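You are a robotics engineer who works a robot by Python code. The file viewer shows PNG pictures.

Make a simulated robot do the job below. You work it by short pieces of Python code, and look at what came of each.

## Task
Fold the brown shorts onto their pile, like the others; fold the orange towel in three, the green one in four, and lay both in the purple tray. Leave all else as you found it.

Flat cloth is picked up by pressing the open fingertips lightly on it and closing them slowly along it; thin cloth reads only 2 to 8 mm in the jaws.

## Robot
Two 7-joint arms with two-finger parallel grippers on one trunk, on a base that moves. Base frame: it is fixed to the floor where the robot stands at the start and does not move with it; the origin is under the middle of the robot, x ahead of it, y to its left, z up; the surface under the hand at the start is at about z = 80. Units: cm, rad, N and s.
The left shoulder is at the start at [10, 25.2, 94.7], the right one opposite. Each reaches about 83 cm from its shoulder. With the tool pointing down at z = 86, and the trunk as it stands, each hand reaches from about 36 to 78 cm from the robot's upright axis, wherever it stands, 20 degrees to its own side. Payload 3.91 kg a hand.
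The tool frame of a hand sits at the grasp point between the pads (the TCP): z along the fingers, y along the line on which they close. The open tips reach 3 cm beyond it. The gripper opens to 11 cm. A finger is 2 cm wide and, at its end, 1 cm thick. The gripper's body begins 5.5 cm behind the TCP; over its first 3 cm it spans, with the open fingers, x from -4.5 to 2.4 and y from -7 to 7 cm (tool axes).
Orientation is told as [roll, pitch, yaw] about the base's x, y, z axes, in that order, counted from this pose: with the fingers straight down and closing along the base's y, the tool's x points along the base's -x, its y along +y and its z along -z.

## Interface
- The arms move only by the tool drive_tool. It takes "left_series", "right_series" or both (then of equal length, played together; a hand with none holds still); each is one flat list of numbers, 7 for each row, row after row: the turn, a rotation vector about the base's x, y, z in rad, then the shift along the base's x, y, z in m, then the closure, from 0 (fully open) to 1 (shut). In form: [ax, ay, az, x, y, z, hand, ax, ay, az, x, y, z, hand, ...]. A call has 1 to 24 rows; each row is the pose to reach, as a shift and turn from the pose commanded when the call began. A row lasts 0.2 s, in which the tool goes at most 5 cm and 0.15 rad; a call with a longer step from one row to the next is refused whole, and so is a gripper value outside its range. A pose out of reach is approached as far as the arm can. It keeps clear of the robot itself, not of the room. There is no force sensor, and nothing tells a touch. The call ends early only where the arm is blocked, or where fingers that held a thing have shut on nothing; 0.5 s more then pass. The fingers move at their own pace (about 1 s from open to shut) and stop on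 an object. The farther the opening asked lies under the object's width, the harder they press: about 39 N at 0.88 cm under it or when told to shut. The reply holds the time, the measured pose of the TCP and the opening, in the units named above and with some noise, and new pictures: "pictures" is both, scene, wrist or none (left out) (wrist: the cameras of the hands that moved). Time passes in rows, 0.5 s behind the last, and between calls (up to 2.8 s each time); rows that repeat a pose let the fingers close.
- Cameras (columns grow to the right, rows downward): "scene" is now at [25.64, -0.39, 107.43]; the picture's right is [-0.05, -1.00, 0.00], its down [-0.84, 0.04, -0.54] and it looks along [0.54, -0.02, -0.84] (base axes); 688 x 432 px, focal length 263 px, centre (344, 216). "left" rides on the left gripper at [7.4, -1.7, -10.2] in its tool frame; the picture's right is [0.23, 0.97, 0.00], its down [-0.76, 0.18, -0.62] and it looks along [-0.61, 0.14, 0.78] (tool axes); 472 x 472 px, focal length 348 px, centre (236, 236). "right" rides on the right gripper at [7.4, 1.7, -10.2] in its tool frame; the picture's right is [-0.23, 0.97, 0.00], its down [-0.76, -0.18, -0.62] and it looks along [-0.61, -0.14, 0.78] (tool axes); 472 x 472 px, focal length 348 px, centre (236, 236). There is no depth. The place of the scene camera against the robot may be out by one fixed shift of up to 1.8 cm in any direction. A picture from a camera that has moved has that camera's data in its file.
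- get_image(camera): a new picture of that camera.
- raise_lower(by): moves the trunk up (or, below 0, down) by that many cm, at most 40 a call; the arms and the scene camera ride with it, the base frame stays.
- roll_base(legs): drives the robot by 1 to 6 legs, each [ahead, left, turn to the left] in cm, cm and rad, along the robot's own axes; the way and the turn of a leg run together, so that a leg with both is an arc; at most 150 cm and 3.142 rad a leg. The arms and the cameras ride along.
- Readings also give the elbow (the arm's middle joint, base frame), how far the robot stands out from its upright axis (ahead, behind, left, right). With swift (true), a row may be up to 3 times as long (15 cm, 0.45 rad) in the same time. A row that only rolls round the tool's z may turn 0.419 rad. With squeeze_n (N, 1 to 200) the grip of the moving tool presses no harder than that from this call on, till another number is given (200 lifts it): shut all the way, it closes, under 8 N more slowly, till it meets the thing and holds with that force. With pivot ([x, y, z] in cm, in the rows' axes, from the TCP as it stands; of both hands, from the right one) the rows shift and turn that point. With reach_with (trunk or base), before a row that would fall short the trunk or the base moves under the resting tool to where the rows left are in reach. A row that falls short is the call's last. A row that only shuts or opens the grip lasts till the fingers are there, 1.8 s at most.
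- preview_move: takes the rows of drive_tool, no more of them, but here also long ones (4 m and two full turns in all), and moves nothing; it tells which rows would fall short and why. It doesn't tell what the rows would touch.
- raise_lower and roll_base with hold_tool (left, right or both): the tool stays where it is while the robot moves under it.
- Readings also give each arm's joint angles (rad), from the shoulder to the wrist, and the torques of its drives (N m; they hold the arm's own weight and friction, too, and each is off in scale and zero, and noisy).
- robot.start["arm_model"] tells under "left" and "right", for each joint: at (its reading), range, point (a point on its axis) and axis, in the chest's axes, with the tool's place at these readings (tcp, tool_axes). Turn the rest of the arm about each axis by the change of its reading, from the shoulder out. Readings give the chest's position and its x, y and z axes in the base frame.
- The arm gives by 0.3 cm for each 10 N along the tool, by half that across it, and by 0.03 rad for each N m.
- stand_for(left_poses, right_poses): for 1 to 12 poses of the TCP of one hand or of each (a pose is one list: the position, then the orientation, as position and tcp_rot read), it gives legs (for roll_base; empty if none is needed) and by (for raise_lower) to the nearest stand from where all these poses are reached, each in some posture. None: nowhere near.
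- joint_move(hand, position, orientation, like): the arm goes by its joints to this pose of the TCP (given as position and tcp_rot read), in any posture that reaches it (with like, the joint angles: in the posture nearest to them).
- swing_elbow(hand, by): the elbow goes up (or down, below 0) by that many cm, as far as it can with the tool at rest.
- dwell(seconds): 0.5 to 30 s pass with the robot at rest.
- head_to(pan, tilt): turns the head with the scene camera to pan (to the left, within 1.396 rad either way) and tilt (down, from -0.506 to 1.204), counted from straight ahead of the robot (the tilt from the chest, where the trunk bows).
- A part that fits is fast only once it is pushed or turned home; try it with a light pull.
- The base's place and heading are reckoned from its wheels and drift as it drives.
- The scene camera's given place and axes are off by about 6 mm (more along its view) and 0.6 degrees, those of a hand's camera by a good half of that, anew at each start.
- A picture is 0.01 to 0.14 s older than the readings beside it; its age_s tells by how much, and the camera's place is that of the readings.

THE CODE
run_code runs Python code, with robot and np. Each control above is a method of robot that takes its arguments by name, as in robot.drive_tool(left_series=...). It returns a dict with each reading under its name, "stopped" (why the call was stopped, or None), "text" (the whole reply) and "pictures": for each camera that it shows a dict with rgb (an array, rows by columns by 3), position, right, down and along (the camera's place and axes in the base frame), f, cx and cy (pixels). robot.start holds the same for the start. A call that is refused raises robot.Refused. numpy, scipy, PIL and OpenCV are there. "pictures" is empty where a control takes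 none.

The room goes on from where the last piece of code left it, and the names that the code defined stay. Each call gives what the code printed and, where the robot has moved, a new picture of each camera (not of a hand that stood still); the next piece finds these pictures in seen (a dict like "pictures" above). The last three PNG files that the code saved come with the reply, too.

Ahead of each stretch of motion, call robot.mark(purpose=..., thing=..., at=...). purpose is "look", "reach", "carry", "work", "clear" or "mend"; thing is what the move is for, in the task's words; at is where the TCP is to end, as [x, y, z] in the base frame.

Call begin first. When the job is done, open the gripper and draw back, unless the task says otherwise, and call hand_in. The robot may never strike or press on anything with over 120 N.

Request:
begin()

```text
The code runs in /workdir/runs/start0.
time: 0.0
left_position: [49.93, -3.47, 95.68]
left_tcp_rot: [0.007, 0.004, 0.002]
left_grip_width: 10.99
left_joint angles: [2.676, 0.087, -1.529, 1.381, 1.984, -1.73, 1.337]
left_joint torques: [18.73, 3.16, 7.29, -2.94, -0.03, 0.02, 0.04]
left_elbow: [40.31, 25.09, 108.81]
right_position: [35.69, -42.43, 104.8]
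right_tcp_rot: [-0.001, -0.005, 0.002]
right_grip_width: 10.99
right_joint angles: [0.965, 2.306, 0.11, 1.89, 2.388, -1.71, 0.309]
right_joint torques: [5.62, 11.12, 5.04, -4.06, 0.01, -0.13, 0.02]
right_elbow: [6.3, -49.7, 117.19]
trunk travel left (down, up): [-20.7, 30.8]
robot x, y, heading: [0.45, -0.02, 0.002]
stands out: [54.0, 32.0, 32.0, 58.0]
chest position: [8.41, 0.01, 95.99]
chest axes: [[0.7816, 0.0, -0.6238], [0.0, 1.0, 0.0], [0.6238, 0.0, 0.7816]]
head pan, tilt: [-0.045, 0.998]
at 0 s; pictures: scene, right, left
```

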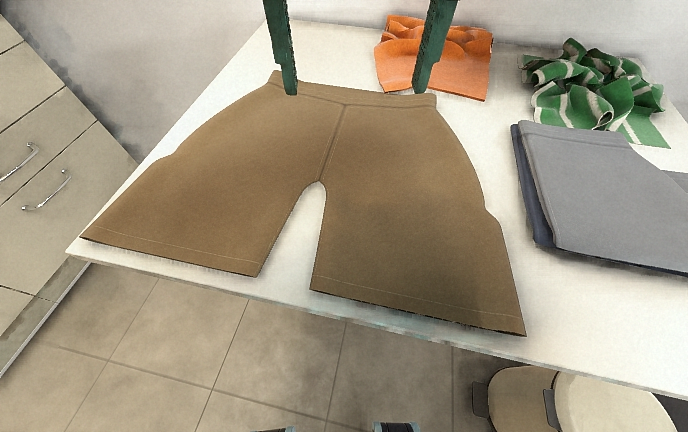

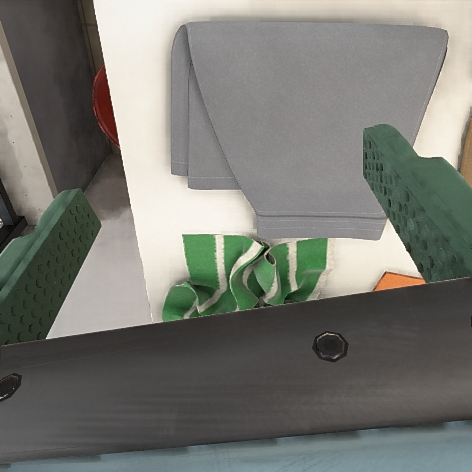

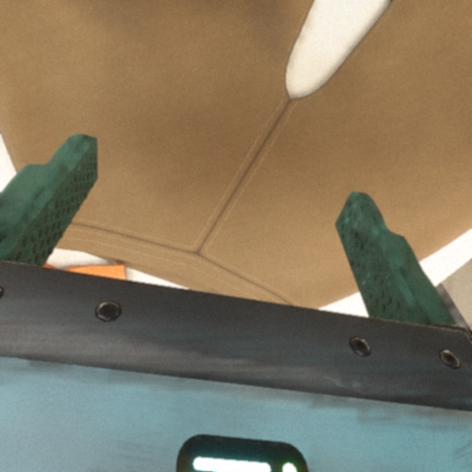

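```python
import json
s=robot.start
for k,v in s.items():
    if k=='pictures':
        for c,p in v.items():
            print(c,{kk:(vv if kk!='rgb' else vv.shape) for kk,vv in p.items()})
    else: print(k,':',v)
print([m for m in dir(robot) if not m.startswith('_')])
import os; print(os.getcwd(), os.listdir('.'))
```

```text
stopped : None
text : time: 0.0
left_position: [49.93, -3.47, 95.68]
left_tcp_rot: [0.007, 0.004, 0.002]
left_grip_width: 10.99
left_joint angles: [2.676, 0.087, -1.529, 1.381, 1.984, -1.73, 1.337]
left_joint torques: [18.73, 3.16, 7.29, -2.94, -0.03, 0.02, 0.04]
left_elbow: [40.31, 25.09, 108.81]
right_position: [35.69, -42.43, 104.8]
right_tcp_rot: [-0.001, -0.005, 0.002]
right_grip_width: 10.99
right_joint angles: [0.965, 2.306, 0.11, 1.89, 2.388, -1.71, 0.309]
right_joint torques: [5.62, 11.12, 5.04, -4.06, 0.01, -0.13, 0.02]
right_elbow: [6.3, -49.7, 117.19]
trunk travel left (down, up): [-20.7, 30.8]
robot x, y, heading: [0.45, -0.02, 0.002]
stands out: [54.0, 32.0, 32.0, 58.0]
chest position: [8.41, 0.01, 95.99]
chest axes: [[0.7816, 0.0, -0.6238], [0.0, 1.0, 0.0], [0.6238, 0.0, 0.7816]]
head pan, tilt: [-0.045, 0.998]
time : 0.0
left_position : [49.93, -3.47, 95.68]
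left_tcp_rot : [0.007, 0.004, 0.002]
left_grip_width : 10.99
left_joint angles : [2.676, 0.087, -1.529, 1.381, 1.984, -1.73, 1.337]
left_joint torques : [18.73, 3.16, 7.29, -2.94, -0.03, 0.02, 0.04]
left_elbow : [40.31, 25.09, 108.81]
right_position : [35.69, -42.43, 104.8]
right_tcp_rot : [-0.001, -0.005, 0.002]
right_grip_width : 10.99
right_joint angles : [0.965, 2.306, 0.11, 1.89, 2.388, -1.71, 0.309]
right_joint torques : [5.62, 11.12, 5.04, -4.06, 0.01, -0.13, 0.02]
right_elbow : [6.3, -49.7, 117.19]
trunk travel left (down, up) : [-20.7, 30.8]
robot x, y, heading : [0.45, -0.02, 0.002]
stands out : [54.0, 32.0, 32.0, 58.0]
chest position : [8.41, 0.01, 95.99]
chest axes : [[0.7816, 0.0, -0.6238], [0.0, 1.0, 0.0], [0.6238, 0.0, 0.7816]]
head pan, tilt : [-0.045, 0.998]
scene {'position': array([ 25.64,  -0.39, 107.43]), 'right': array([-0.0459, -0.9989,  0.    ]), 'down': array([-0.8399,  0.0386, -0.5414]), 'along': array([ 0.5408, -0.0248, -0.8408]), 'f': 262.8, 'cx': 344.0, 'cy': 216.0, 'age_s': 0.024, 'rgb': (432, 688, 3)}
right {'position': array([ 28.2 , -40.76, 114.94]), 'right': array([ 0.2245,  0.9745, -0.001 ]), 'down': array([ 0.7593, -0.1742,  0.6269]), 'along': array([ 0.6107, -0.1415, -0.779 ]), 'f': 348.5, 'cx': 236.0, 'cy': 236.0, 'age_s': 0.019, 'rgb': (472, 472, 3)}
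left {'position': array([ 42.58,  -5.26, 105.92]), 'right': array([-0.2297,  0.9732,  0.0074]), 'down': array([0.7639, 0.1756, 0.6211]), 'along': array([ 0.6031,  0.1483, -0.7837]), 'f': 348.5, 'cx': 236.0, 'cy': 236.0, 'age_s': 0.051, 'rgb': (472, 472, 3)}
arm_model : {'left': {'at': [2.67611, 0.08709, -1.52943, 1.38056, 1.98392, -1.72997, 1.33675], 'range': [[-1.15192, 2.96706], [-0.40143, 2.56563], [-2.56563, 2.56563], [0.03491, 2.51327], [-2.86234, 2.86234], [-2.00713, 2.00713], [-3.00197, 3.00197]], 'point': [[2.0, 18.2, 0.0], [2.0, 25.2, 0.0], [6.46, 26.07, 8.89], [16.89, 25.11, 29.91], [19.05, 16.48, 35.07], [20.86, -3.59, 40.56], [24.28, -3.56, 36.25]], 'axis': [[0.0, -1.0, 0.0], [-0.8936, 0.0, 0.4489], [-0.4472, -0.0869, -0.8902], [0.8944, -0.0413, -0.4453], [-0.0865, 0.961, -0.2628], [-0.7609, -0.234, -0.6052], [-0.6212, -0.0066, 0.7836]], 'slides': [False, False, False, False, False, False, False], 'tcp': [32.66, -3.47, 25.67], 'tool_axes': [[-0.7836, -0.0022, -0.6212], [-0.0058, 1.0, 0.0038], [0.6212, 0.0066, -0.7836]]}, 'right': {'at': [0.96517, 2.30593, 0.11013, 1.89054, 2.38813, -1.71025, 0.30823], 'range': [[-1.15192, 2.96706], [-0.40143, 2.56563], [-2.56563, 2.56563], [0.03491, 2.51327], [-2.86234, 2.86234], [-2.00713, 2.00713], [-3.00197, 3.00197]], 'point': [[2.0, -18.2, 0.0], [2.0, -25.2, 0.0], [-3.51, -32.61, 3.81], [-14.85, -49.66, 15.3], [-9.6, -48.73, 24.08], [3.92, -42.4, 38.7], [7.37, -42.41, 34.42]], 'axis': [[0.0, -1.0, 0.0], [-0.5693, 0.0, -0.8222], [-0.5514, -0.7417, 0.3818], [-0.6687, 0.6666, 0.3293], [0.6468, 0.3031, 0.6999], [0.2367, -0.9521, 0.1935], [0.628, -0.002, -0.7782]], 'slides': [False, False, False, False, False, False, False], 'tcp': [15.85, -42.43, 23.91], 'tool_axes': [[-0.7782, -0.0025, -0.628], [-0.0007, 1.0, -0.0031], [0.628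, -0.002, -0.7782]]}}
['Refused', 'start']
/workdir/runs/start0 ['now.json', '.link', '.new', '.mark', '.shown', 'printed.txt', 'pics']
at 0 s; pictures: none, as the robot has not moved
```

```python
from PIL import Image, ImageDraw
import cv2, pickle
P={}
P['s0']=robot.start['pictures']['scene']; P['r0']=robot.start['pictures']['right']; P['l0']=robot.start['pictures']['left']
def save(p,name,sc=2,crop=None):
    im=Image.fromarray(np.asarray(p['rgb']).astype(np.uint8))
    if crop: im=im.crop(crop)
    im=im.resize((int(im.width*sc),int(im.height*sc)),Image.LANCZOS); im.save(name)
def ray(p,u,v):
    return np.array(p['along'])+np.array(p['right'])*(u-p['cx'])/p['f']+np.array(p['down'])*(v-p['cy'])/p['f']
def onz(p,u,v,z=80):
    d=ray(p,u,v); o=np.array(p['position']); return o+d*(z-o[2])/d[2]
def proj(p,X):
    d=np.asarray(X,float)-np.array(p['position']); a=d@np.array(p['along'])
    return np.stack([p['cx']+p['f']*(d@np.array(p['right']))/a,p['cy']+p['f']*(d@np.array(p['down']))/a],-1)
robot.mark(purpose='look',thing='purple tray and pile of shorts',at=[49.9,-3.5,95.7])
r=robot.head_to(pan=-0.85,tilt=0.65)
print(r['text']); P['s1']=r['pictures']['scene']; save(P['s1'],'a.png')
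```

```text
time: 1.5
left_position: [49.93, -3.47, 95.68]
left_tcp_rot: [0.007, 0.004, 0.002]
left_grip_width: 10.99
left_joint angles: [2.676, 0.087, -1.529, 1.381, 1.984, -1.73, 1.337]
left_joint torques: [18.44, 3.07, 7.51, -3.18, -0.05, 0.04, 0.03]
left_elbow: [40.31, 25.09, 108.81]
right_position: [35.69, -42.43, 104.8]
right_tcp_rot: [-0.001, -0.005, 0.002]
right_grip_width: 10.99
right_joint angles: [0.965, 2.306, 0.11, 1.89, 2.388, -1.71, 0.309]
right_joint torques: [5.46, 11.21, 4.75, -3.73, -0.02, -0.12, 0.06]
right_elbow: [6.3, -49.7, 117.19]
trunk travel left (down, up): [-20.7, 30.8]
robot x, y, heading: [0.45, -0.02, 0.002]
stands out: [54.0, 32.0, 32.0, 58.0]
chest position: [8.41, 0.01, 95.99]
chest axes: [[0.7816, 0.0, -0.6238], [0.0, 1.0, 0.0], [0.6238, 0.0, 0.7816]]
head pan, tilt: [-0.848, 0.651]
at 2 s; pictures: scene, a.png
```

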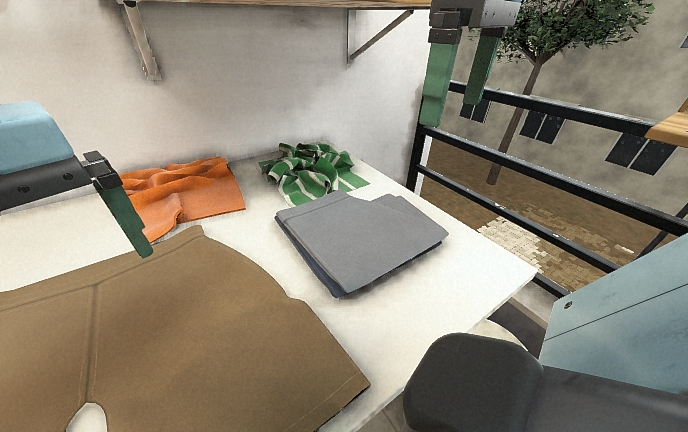

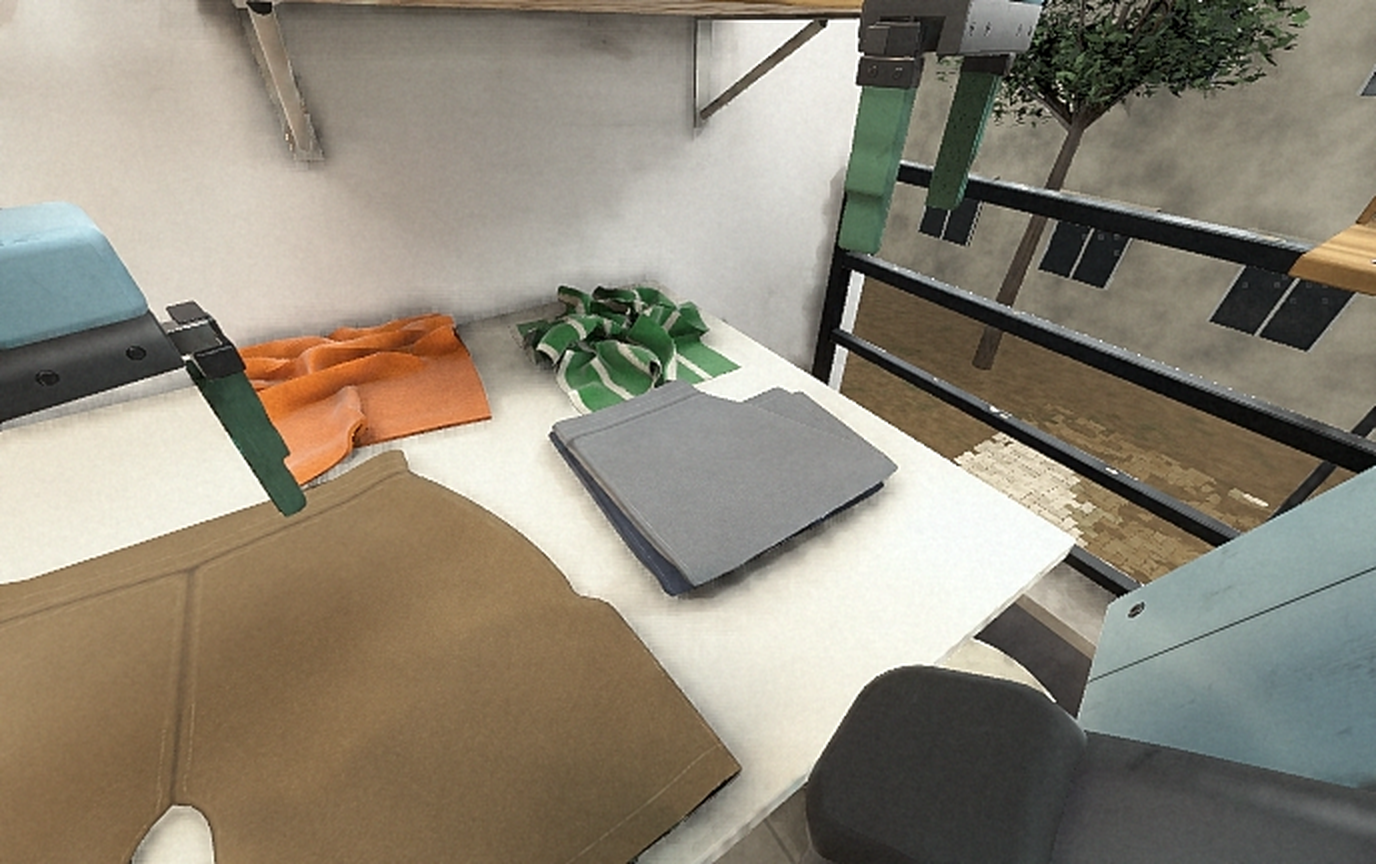

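```python
r=robot.head_to(pan=-0.3,tilt=0.0)
P['s2']=r['pictures']['scene']; save(P['s2'],'a.png')
r=robot.head_to(pan=0.85,tilt=0.35)
P['s3']=r['pictures']['scene']; save(P['s3'],'b.png')
```

```text
at 5 s; pictures: scene, a.png, b.png
```

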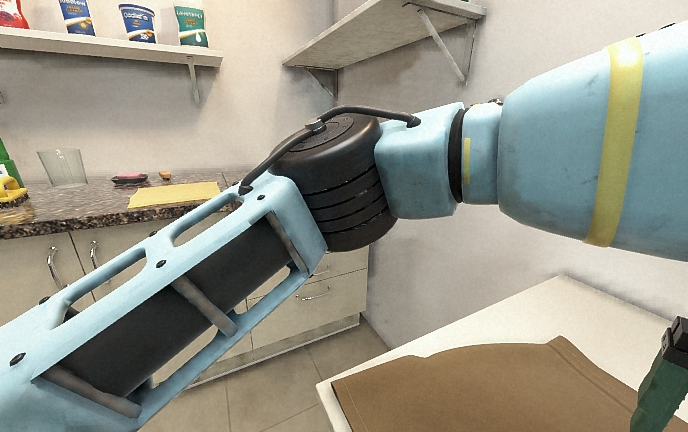

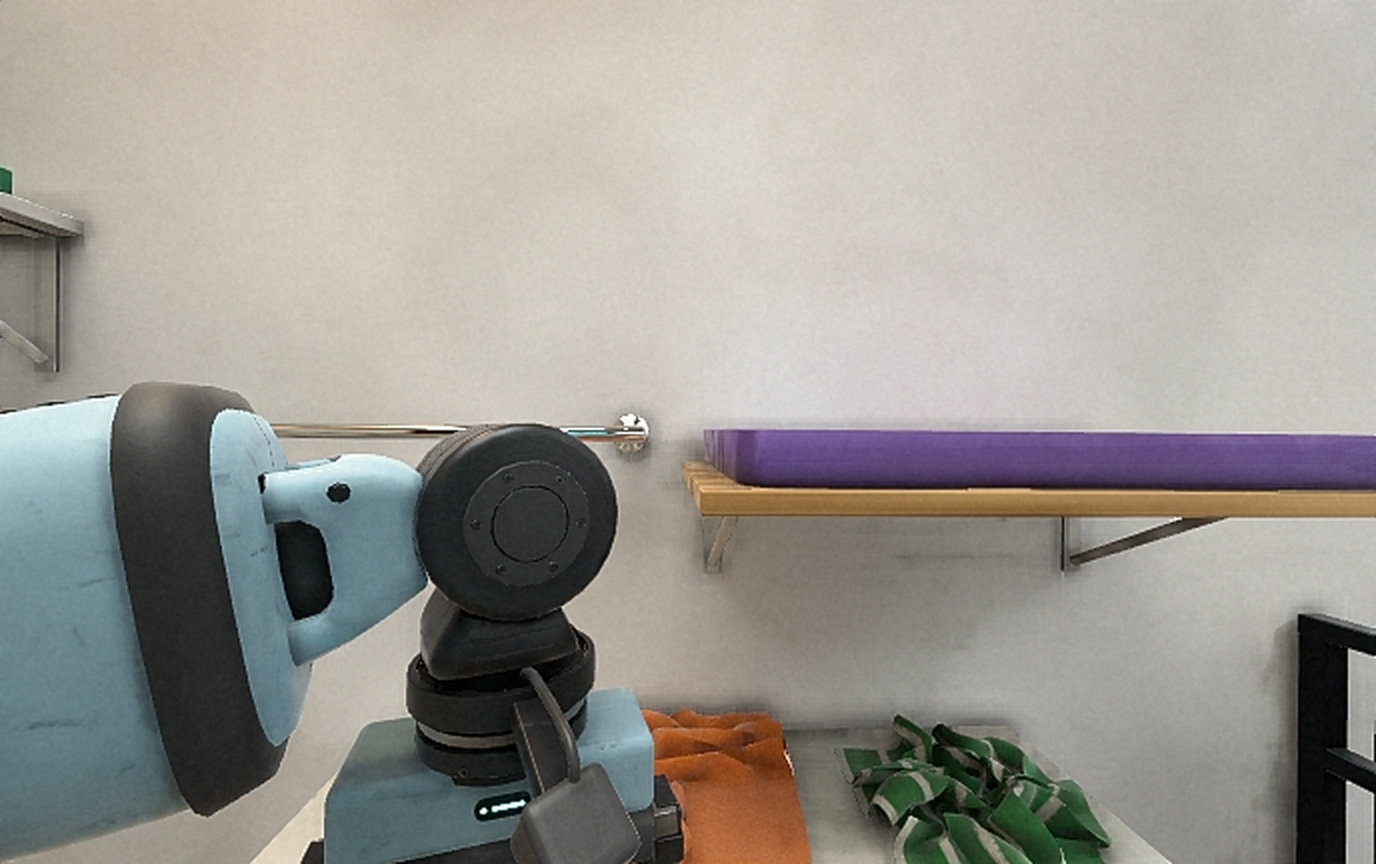

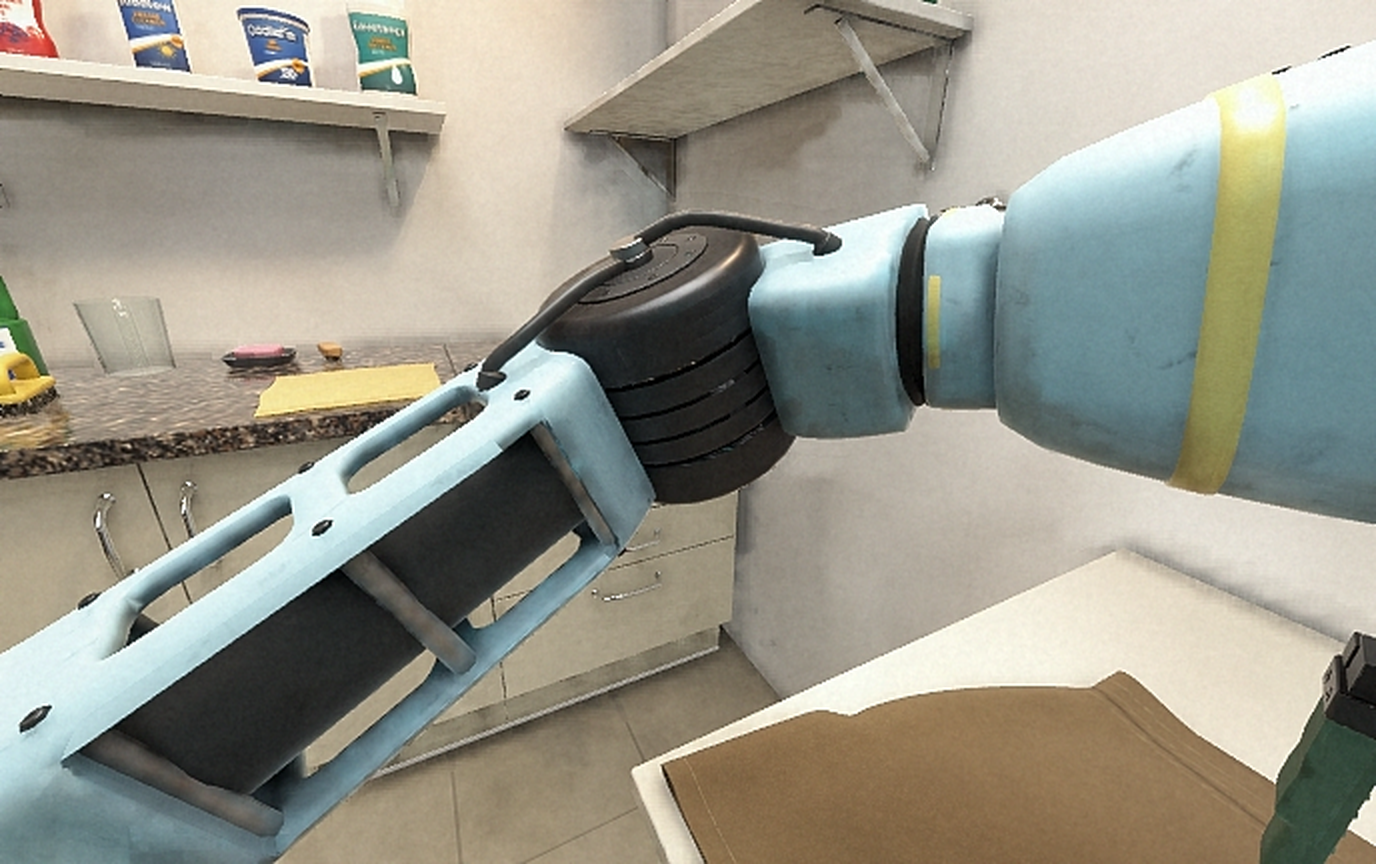

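```python
def ortho(p,z=80,x0=15,x1=115,y0=-85,y1=45,s=8,grid=True,name=None):
    H=int((x1-x0)*s);W=int((y1-y0)*s)
    X=x1-(np.arange(H)+.5)/s;Y=y1-(np.arange(W)+.5)/s
    XX,YY=np.meshgrid(X,Y,indexing='ij')
    Q=np.stack([XX,YY,np.full_like(XX,z)],-1)
    uv=proj(p,Q); a=(Q-np.array(p['position']))@np.array(p['along'])
    uv[a<=0]=-10
    im=cv2.remap(np.asarray(p['rgb']).astype(np.uint8),(uv[...,0]-.5).astype(np.float32),(uv[...,1]-.5).astype(np.float32),cv2.INTER_CUBIC)
    im=Image.fromarray(im); d=ImageDraw.Draw(im,'RGBA')
    if grid:
        for x in range(int(np.ceil(x0/10))*10,int(x1)+1,10):
            d.line([(0,(x1-x)*s),(W,(x1-x)*s)],fill=(255,0,0,90)); d.text((2,(x1-x)*s),str(x),fill=(255,0,0,255))
        for y in range(int(np.ceil(y0/10))*10,int(y1)+1,10):
            d.line([((y1-y)*s,0),((y1-y)*s,H)],fill=(255,0,0,90)); d.text(((y1-y)*s+2,2),str(y),fill=(255,0,0,255))
    if name: im.save(name)
    return im
ortho(P['s0'],name='a.png');ortho(P['s1'],name='b.png');ortho(P['r0'],name='c.png')
for k in P: print(k,P[k]['position'],P[k]['along'])
print(onz(P['s0'],66,251),onz(P['s0'],660,394),onz(P['s0'],268,19),onz(P['s1'],537,270),onz(P['s1'],352,156),onz(P['s3'],317,384),onz(P['s3'],560,275))
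```

```text
s0 [ 25.64  -0.39 107.43] [ 0.5408 -0.0248 -0.8408]
r0 [ 28.2  -40.76 114.94] [ 0.6107 -0.1415 -0.779 ]
l0 [ 42.58  -5.26 105.92] [ 0.6031  0.1483 -0.7837]
s1 [ 24.38  -7.94 110.75] [ 0.5261 -0.5973 -0.6053]
s2 [ 28.26  -3.37 118.16] [ 9.553e-01 -2.955e-01  3.000e-04]
s3 [ 25.03   8.66 114.1 ] [ 0.6214  0.7047 -0.3423]
[39.98730334 30.76917561 80.        ] [ 23.74832486 -27.64432017  80.        ] [100.28737668  14.43882563  80.        ] [ 20.09241567 -47.51060637  80.        ] [ 67.54710282 -60.29196613  80.        ] [39.48081823 30.66462782 80.        ] [98.19801895 15.03508144 80.        ]
at 5 s; pictures: a.png, b.png, c.png
```

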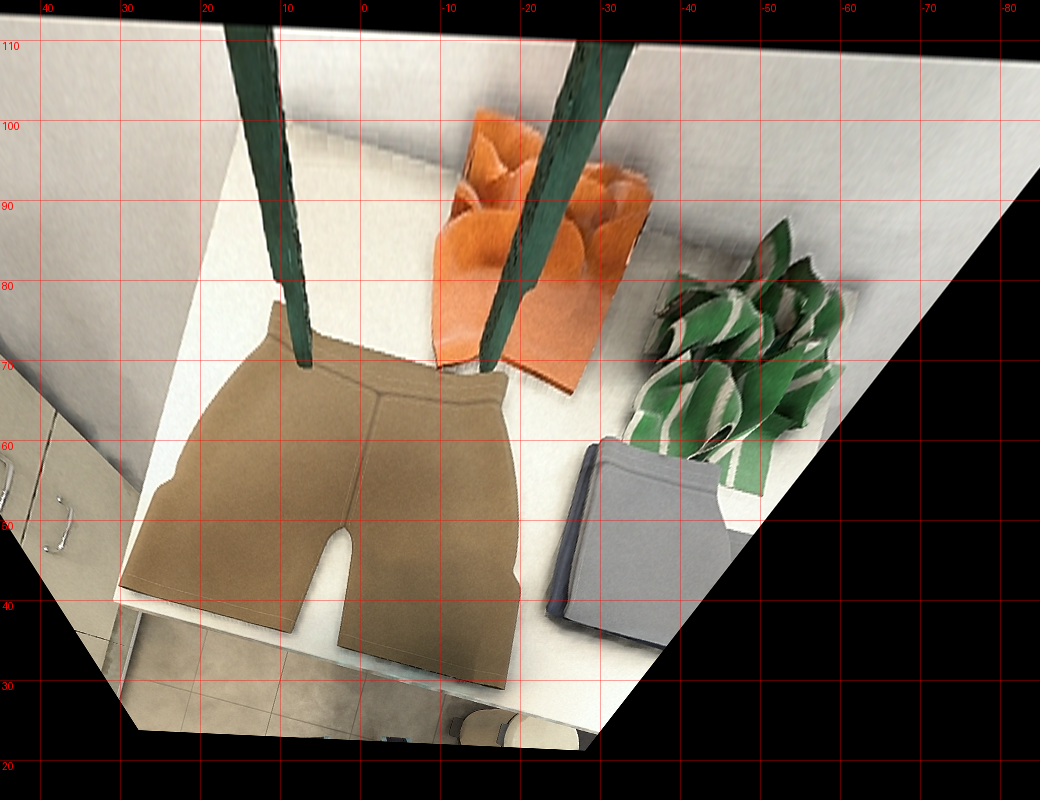

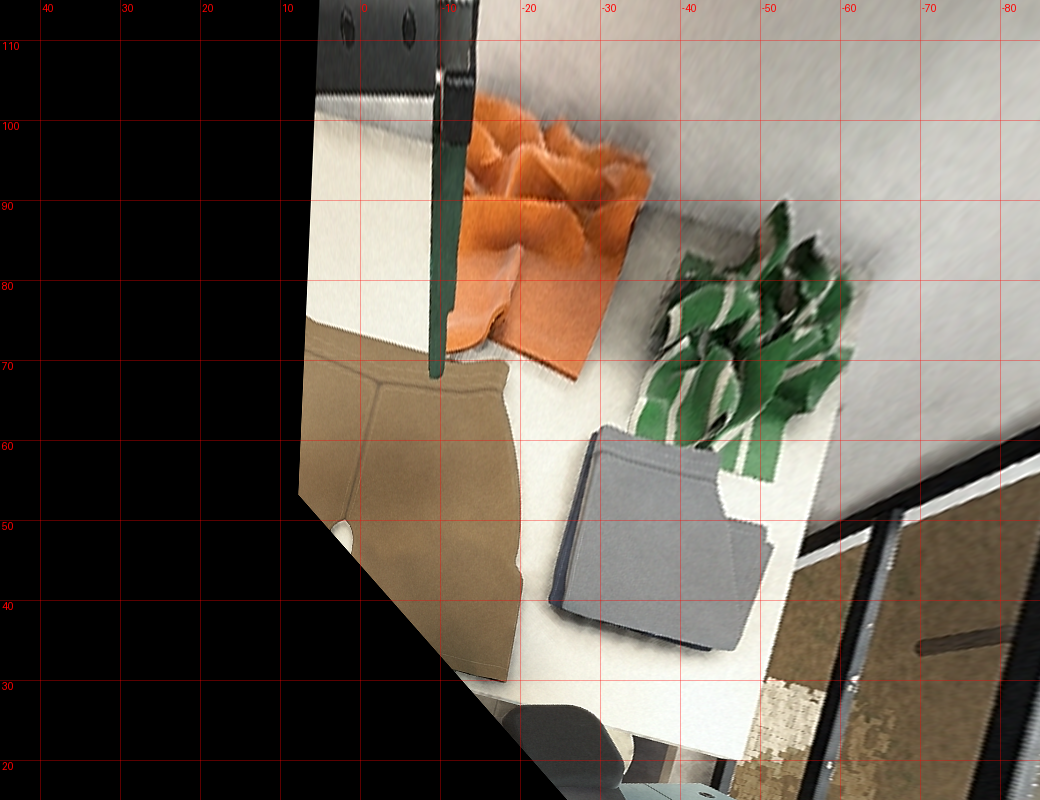

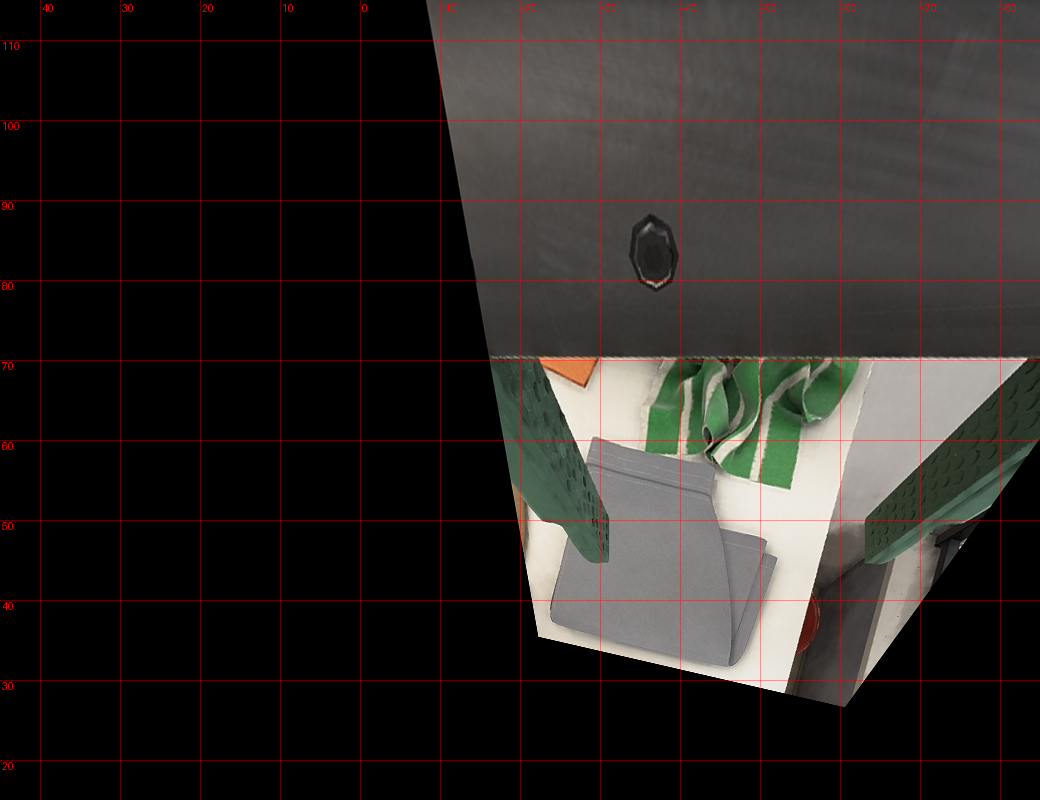

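```python
save(P['r0'],'a.png',4,(150,0,472,330))
save(P['s1'],'b.png',6,(250,130,470,310))
save(P['s0'],'c.png',5,(480,20,688,300))
```

```text
at 5 s; pictures: a.png, b.png, c.png
```

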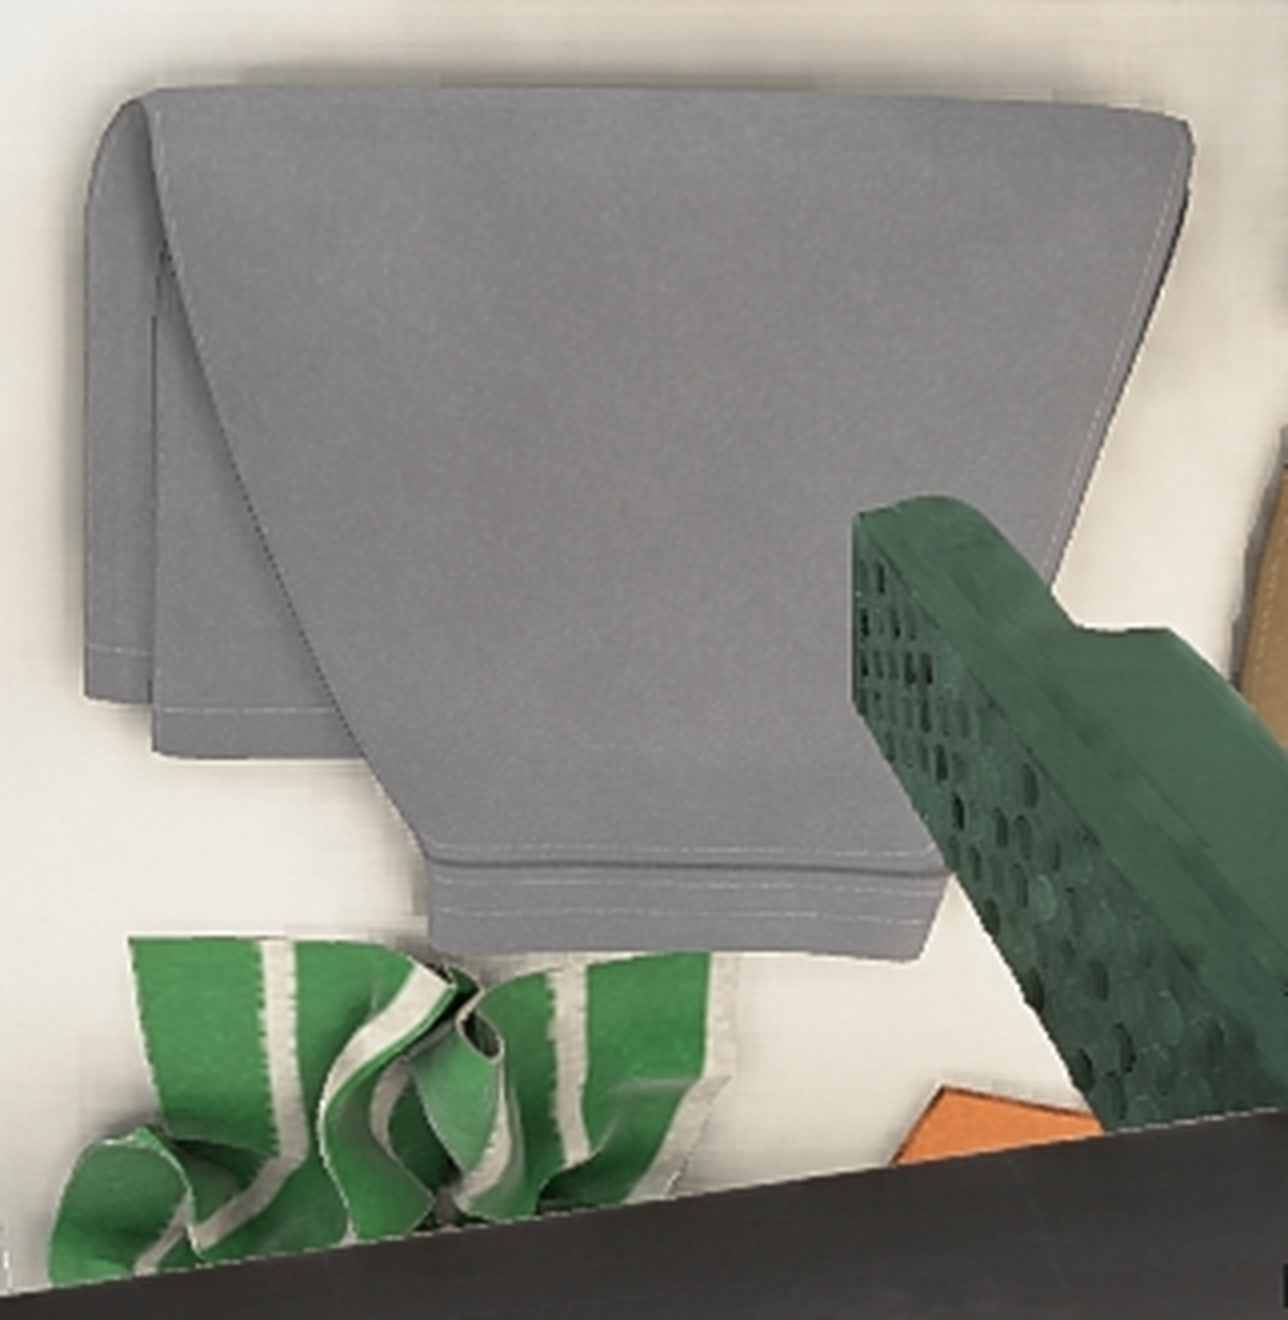

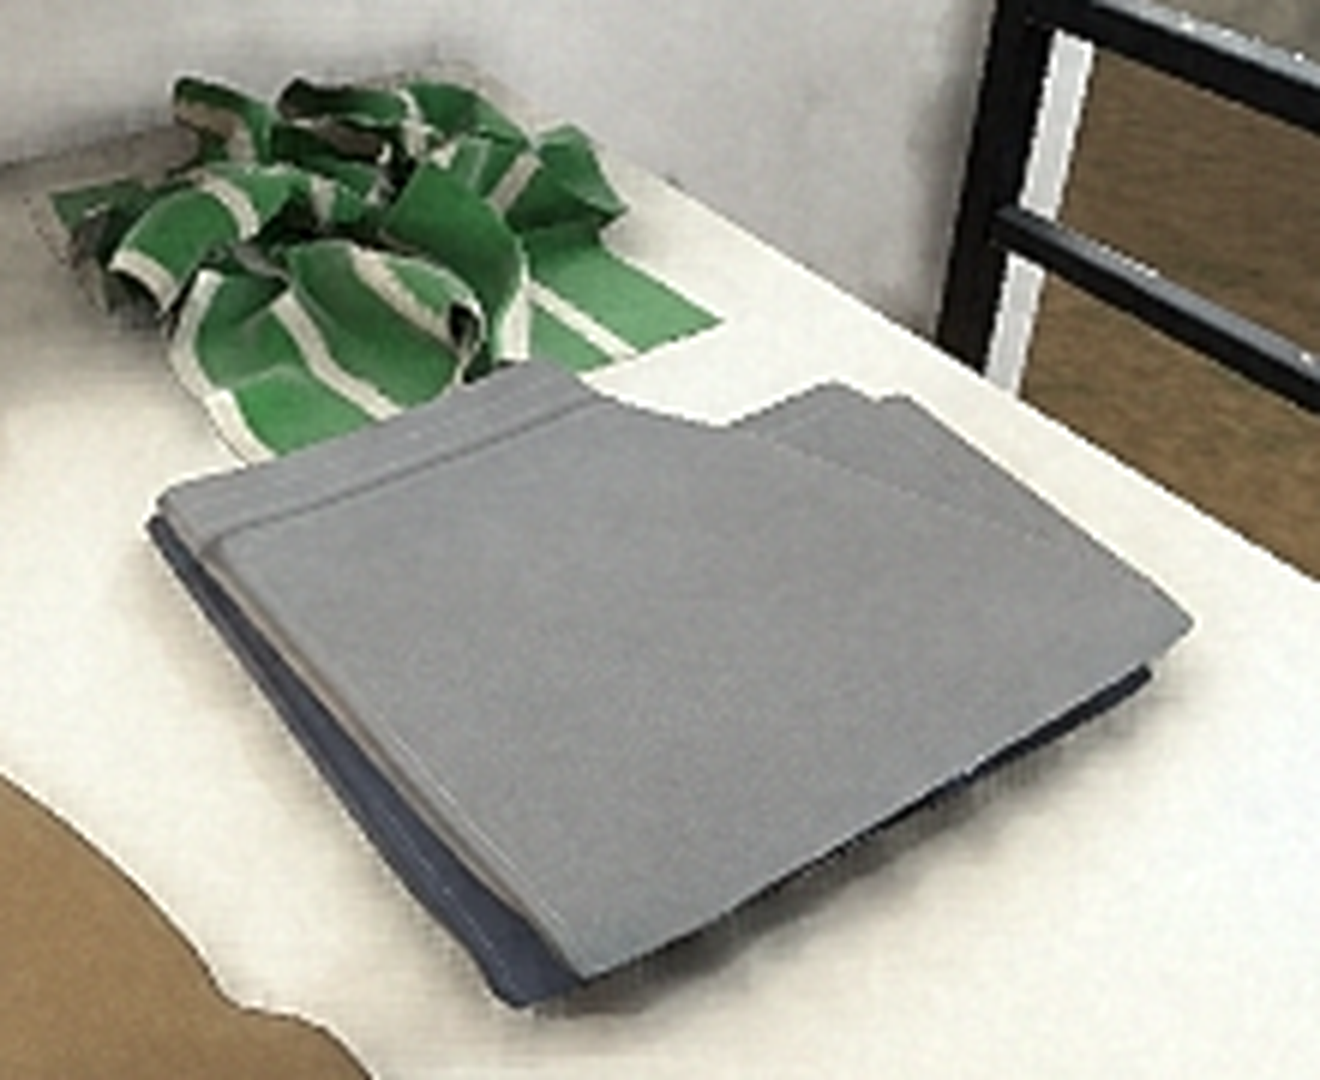

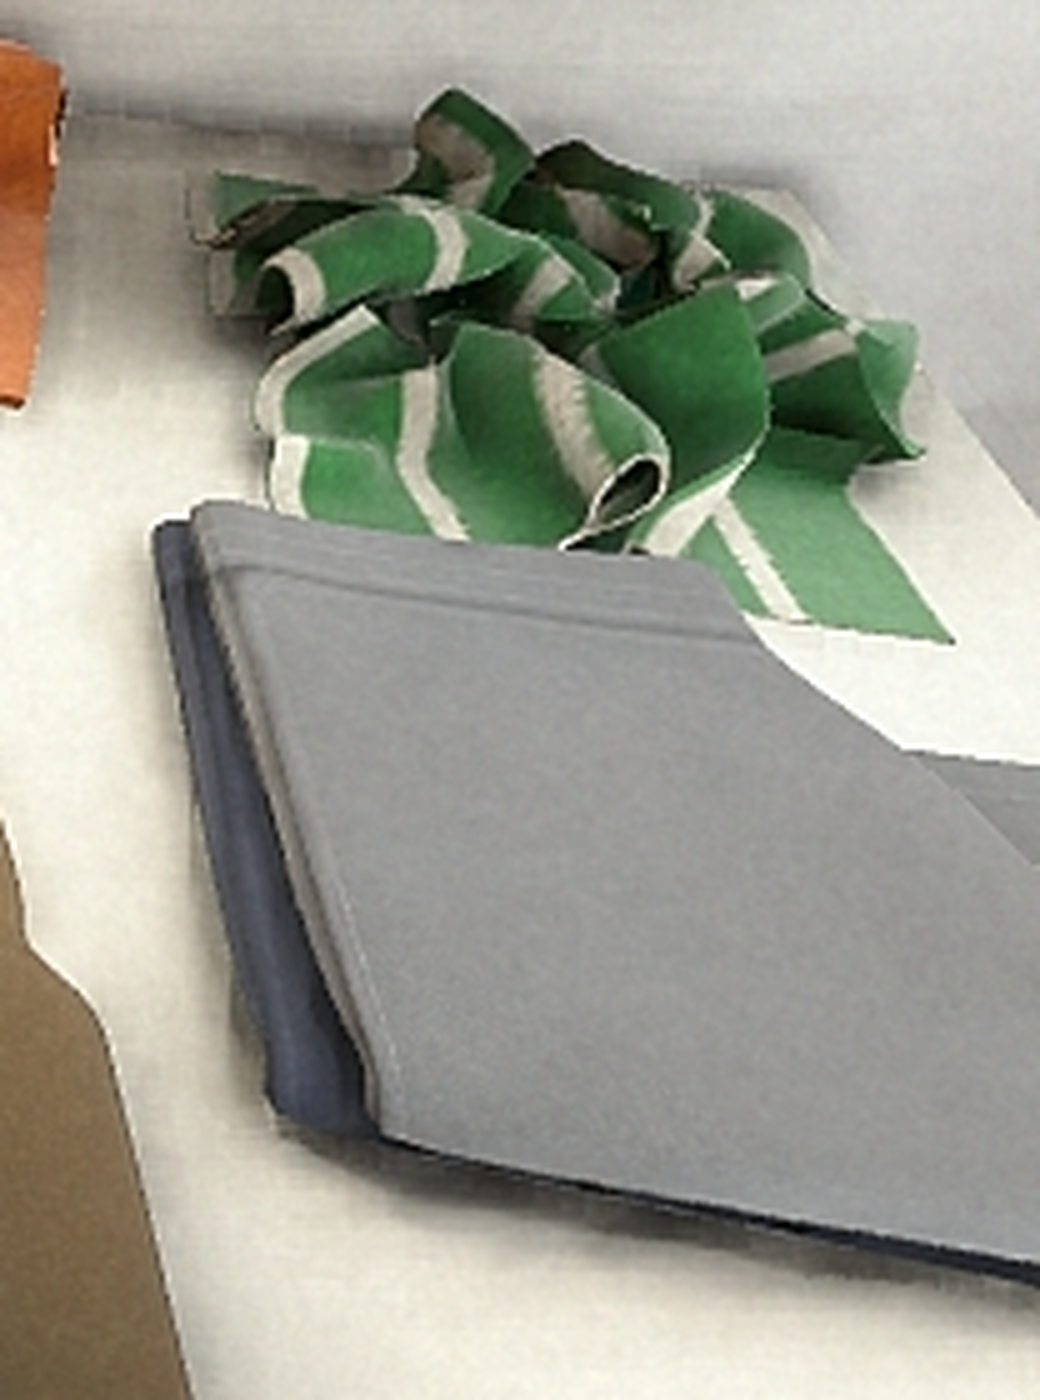

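```python
def zoom(p,name,crop,sc=6,step=20,marks=None):
    im=Image.fromarray(np.asarray(p['rgb']).astype(np.uint8)).crop(crop)
    im=im.resize((int(im.width*sc),int(im.height*sc)),Image.BICUBIC); d=ImageDraw.Draw(im,'RGBA')
    for u in range(int(np.ceil(crop[0]/step))*step,crop[2],step):
        d.line([((u-crop[0])*sc,0),((u-crop[0])*sc,im.height)],fill=(0,0,255,50)); d.text(((u-crop[0])*sc+2,2),str(u),fill=(255,0,0,255))
    for v in range(int(np.ceil(crop[1]/step))*step,crop[3],step):
        d.line([(0,(v-crop[1])*sc),(im.width,(v-crop[1])*sc)],fill=(0,0,255,50)); d.text((2,(v-crop[1])*sc+2),str(v),fill=(255,0,0,255))
    if marks is not None:
        for m in marks:
            x=(m[0]-crop[0])*sc;y=(m[1]-crop[1])*sc; d.ellipse([x-4,y-4,x+4,y+4],outline=(255,0,255,255),width=2)
    im.save(name)
tips=[[49.93,-3.47+5.5,92.68],[49.93,-3.47-5.5,92.68]]
zoom(P['s0'],'a.png',(250,0,510,210),5,marks=proj(P['s0'],tips))
zoom(P['s0'],'b.png',(50,140,560,360),3)
zoom(P['s2'],'c.png',(280,180,688,432),3.5)
```

```text
at 5 s; pictures: a.png, b.png, c.png
```

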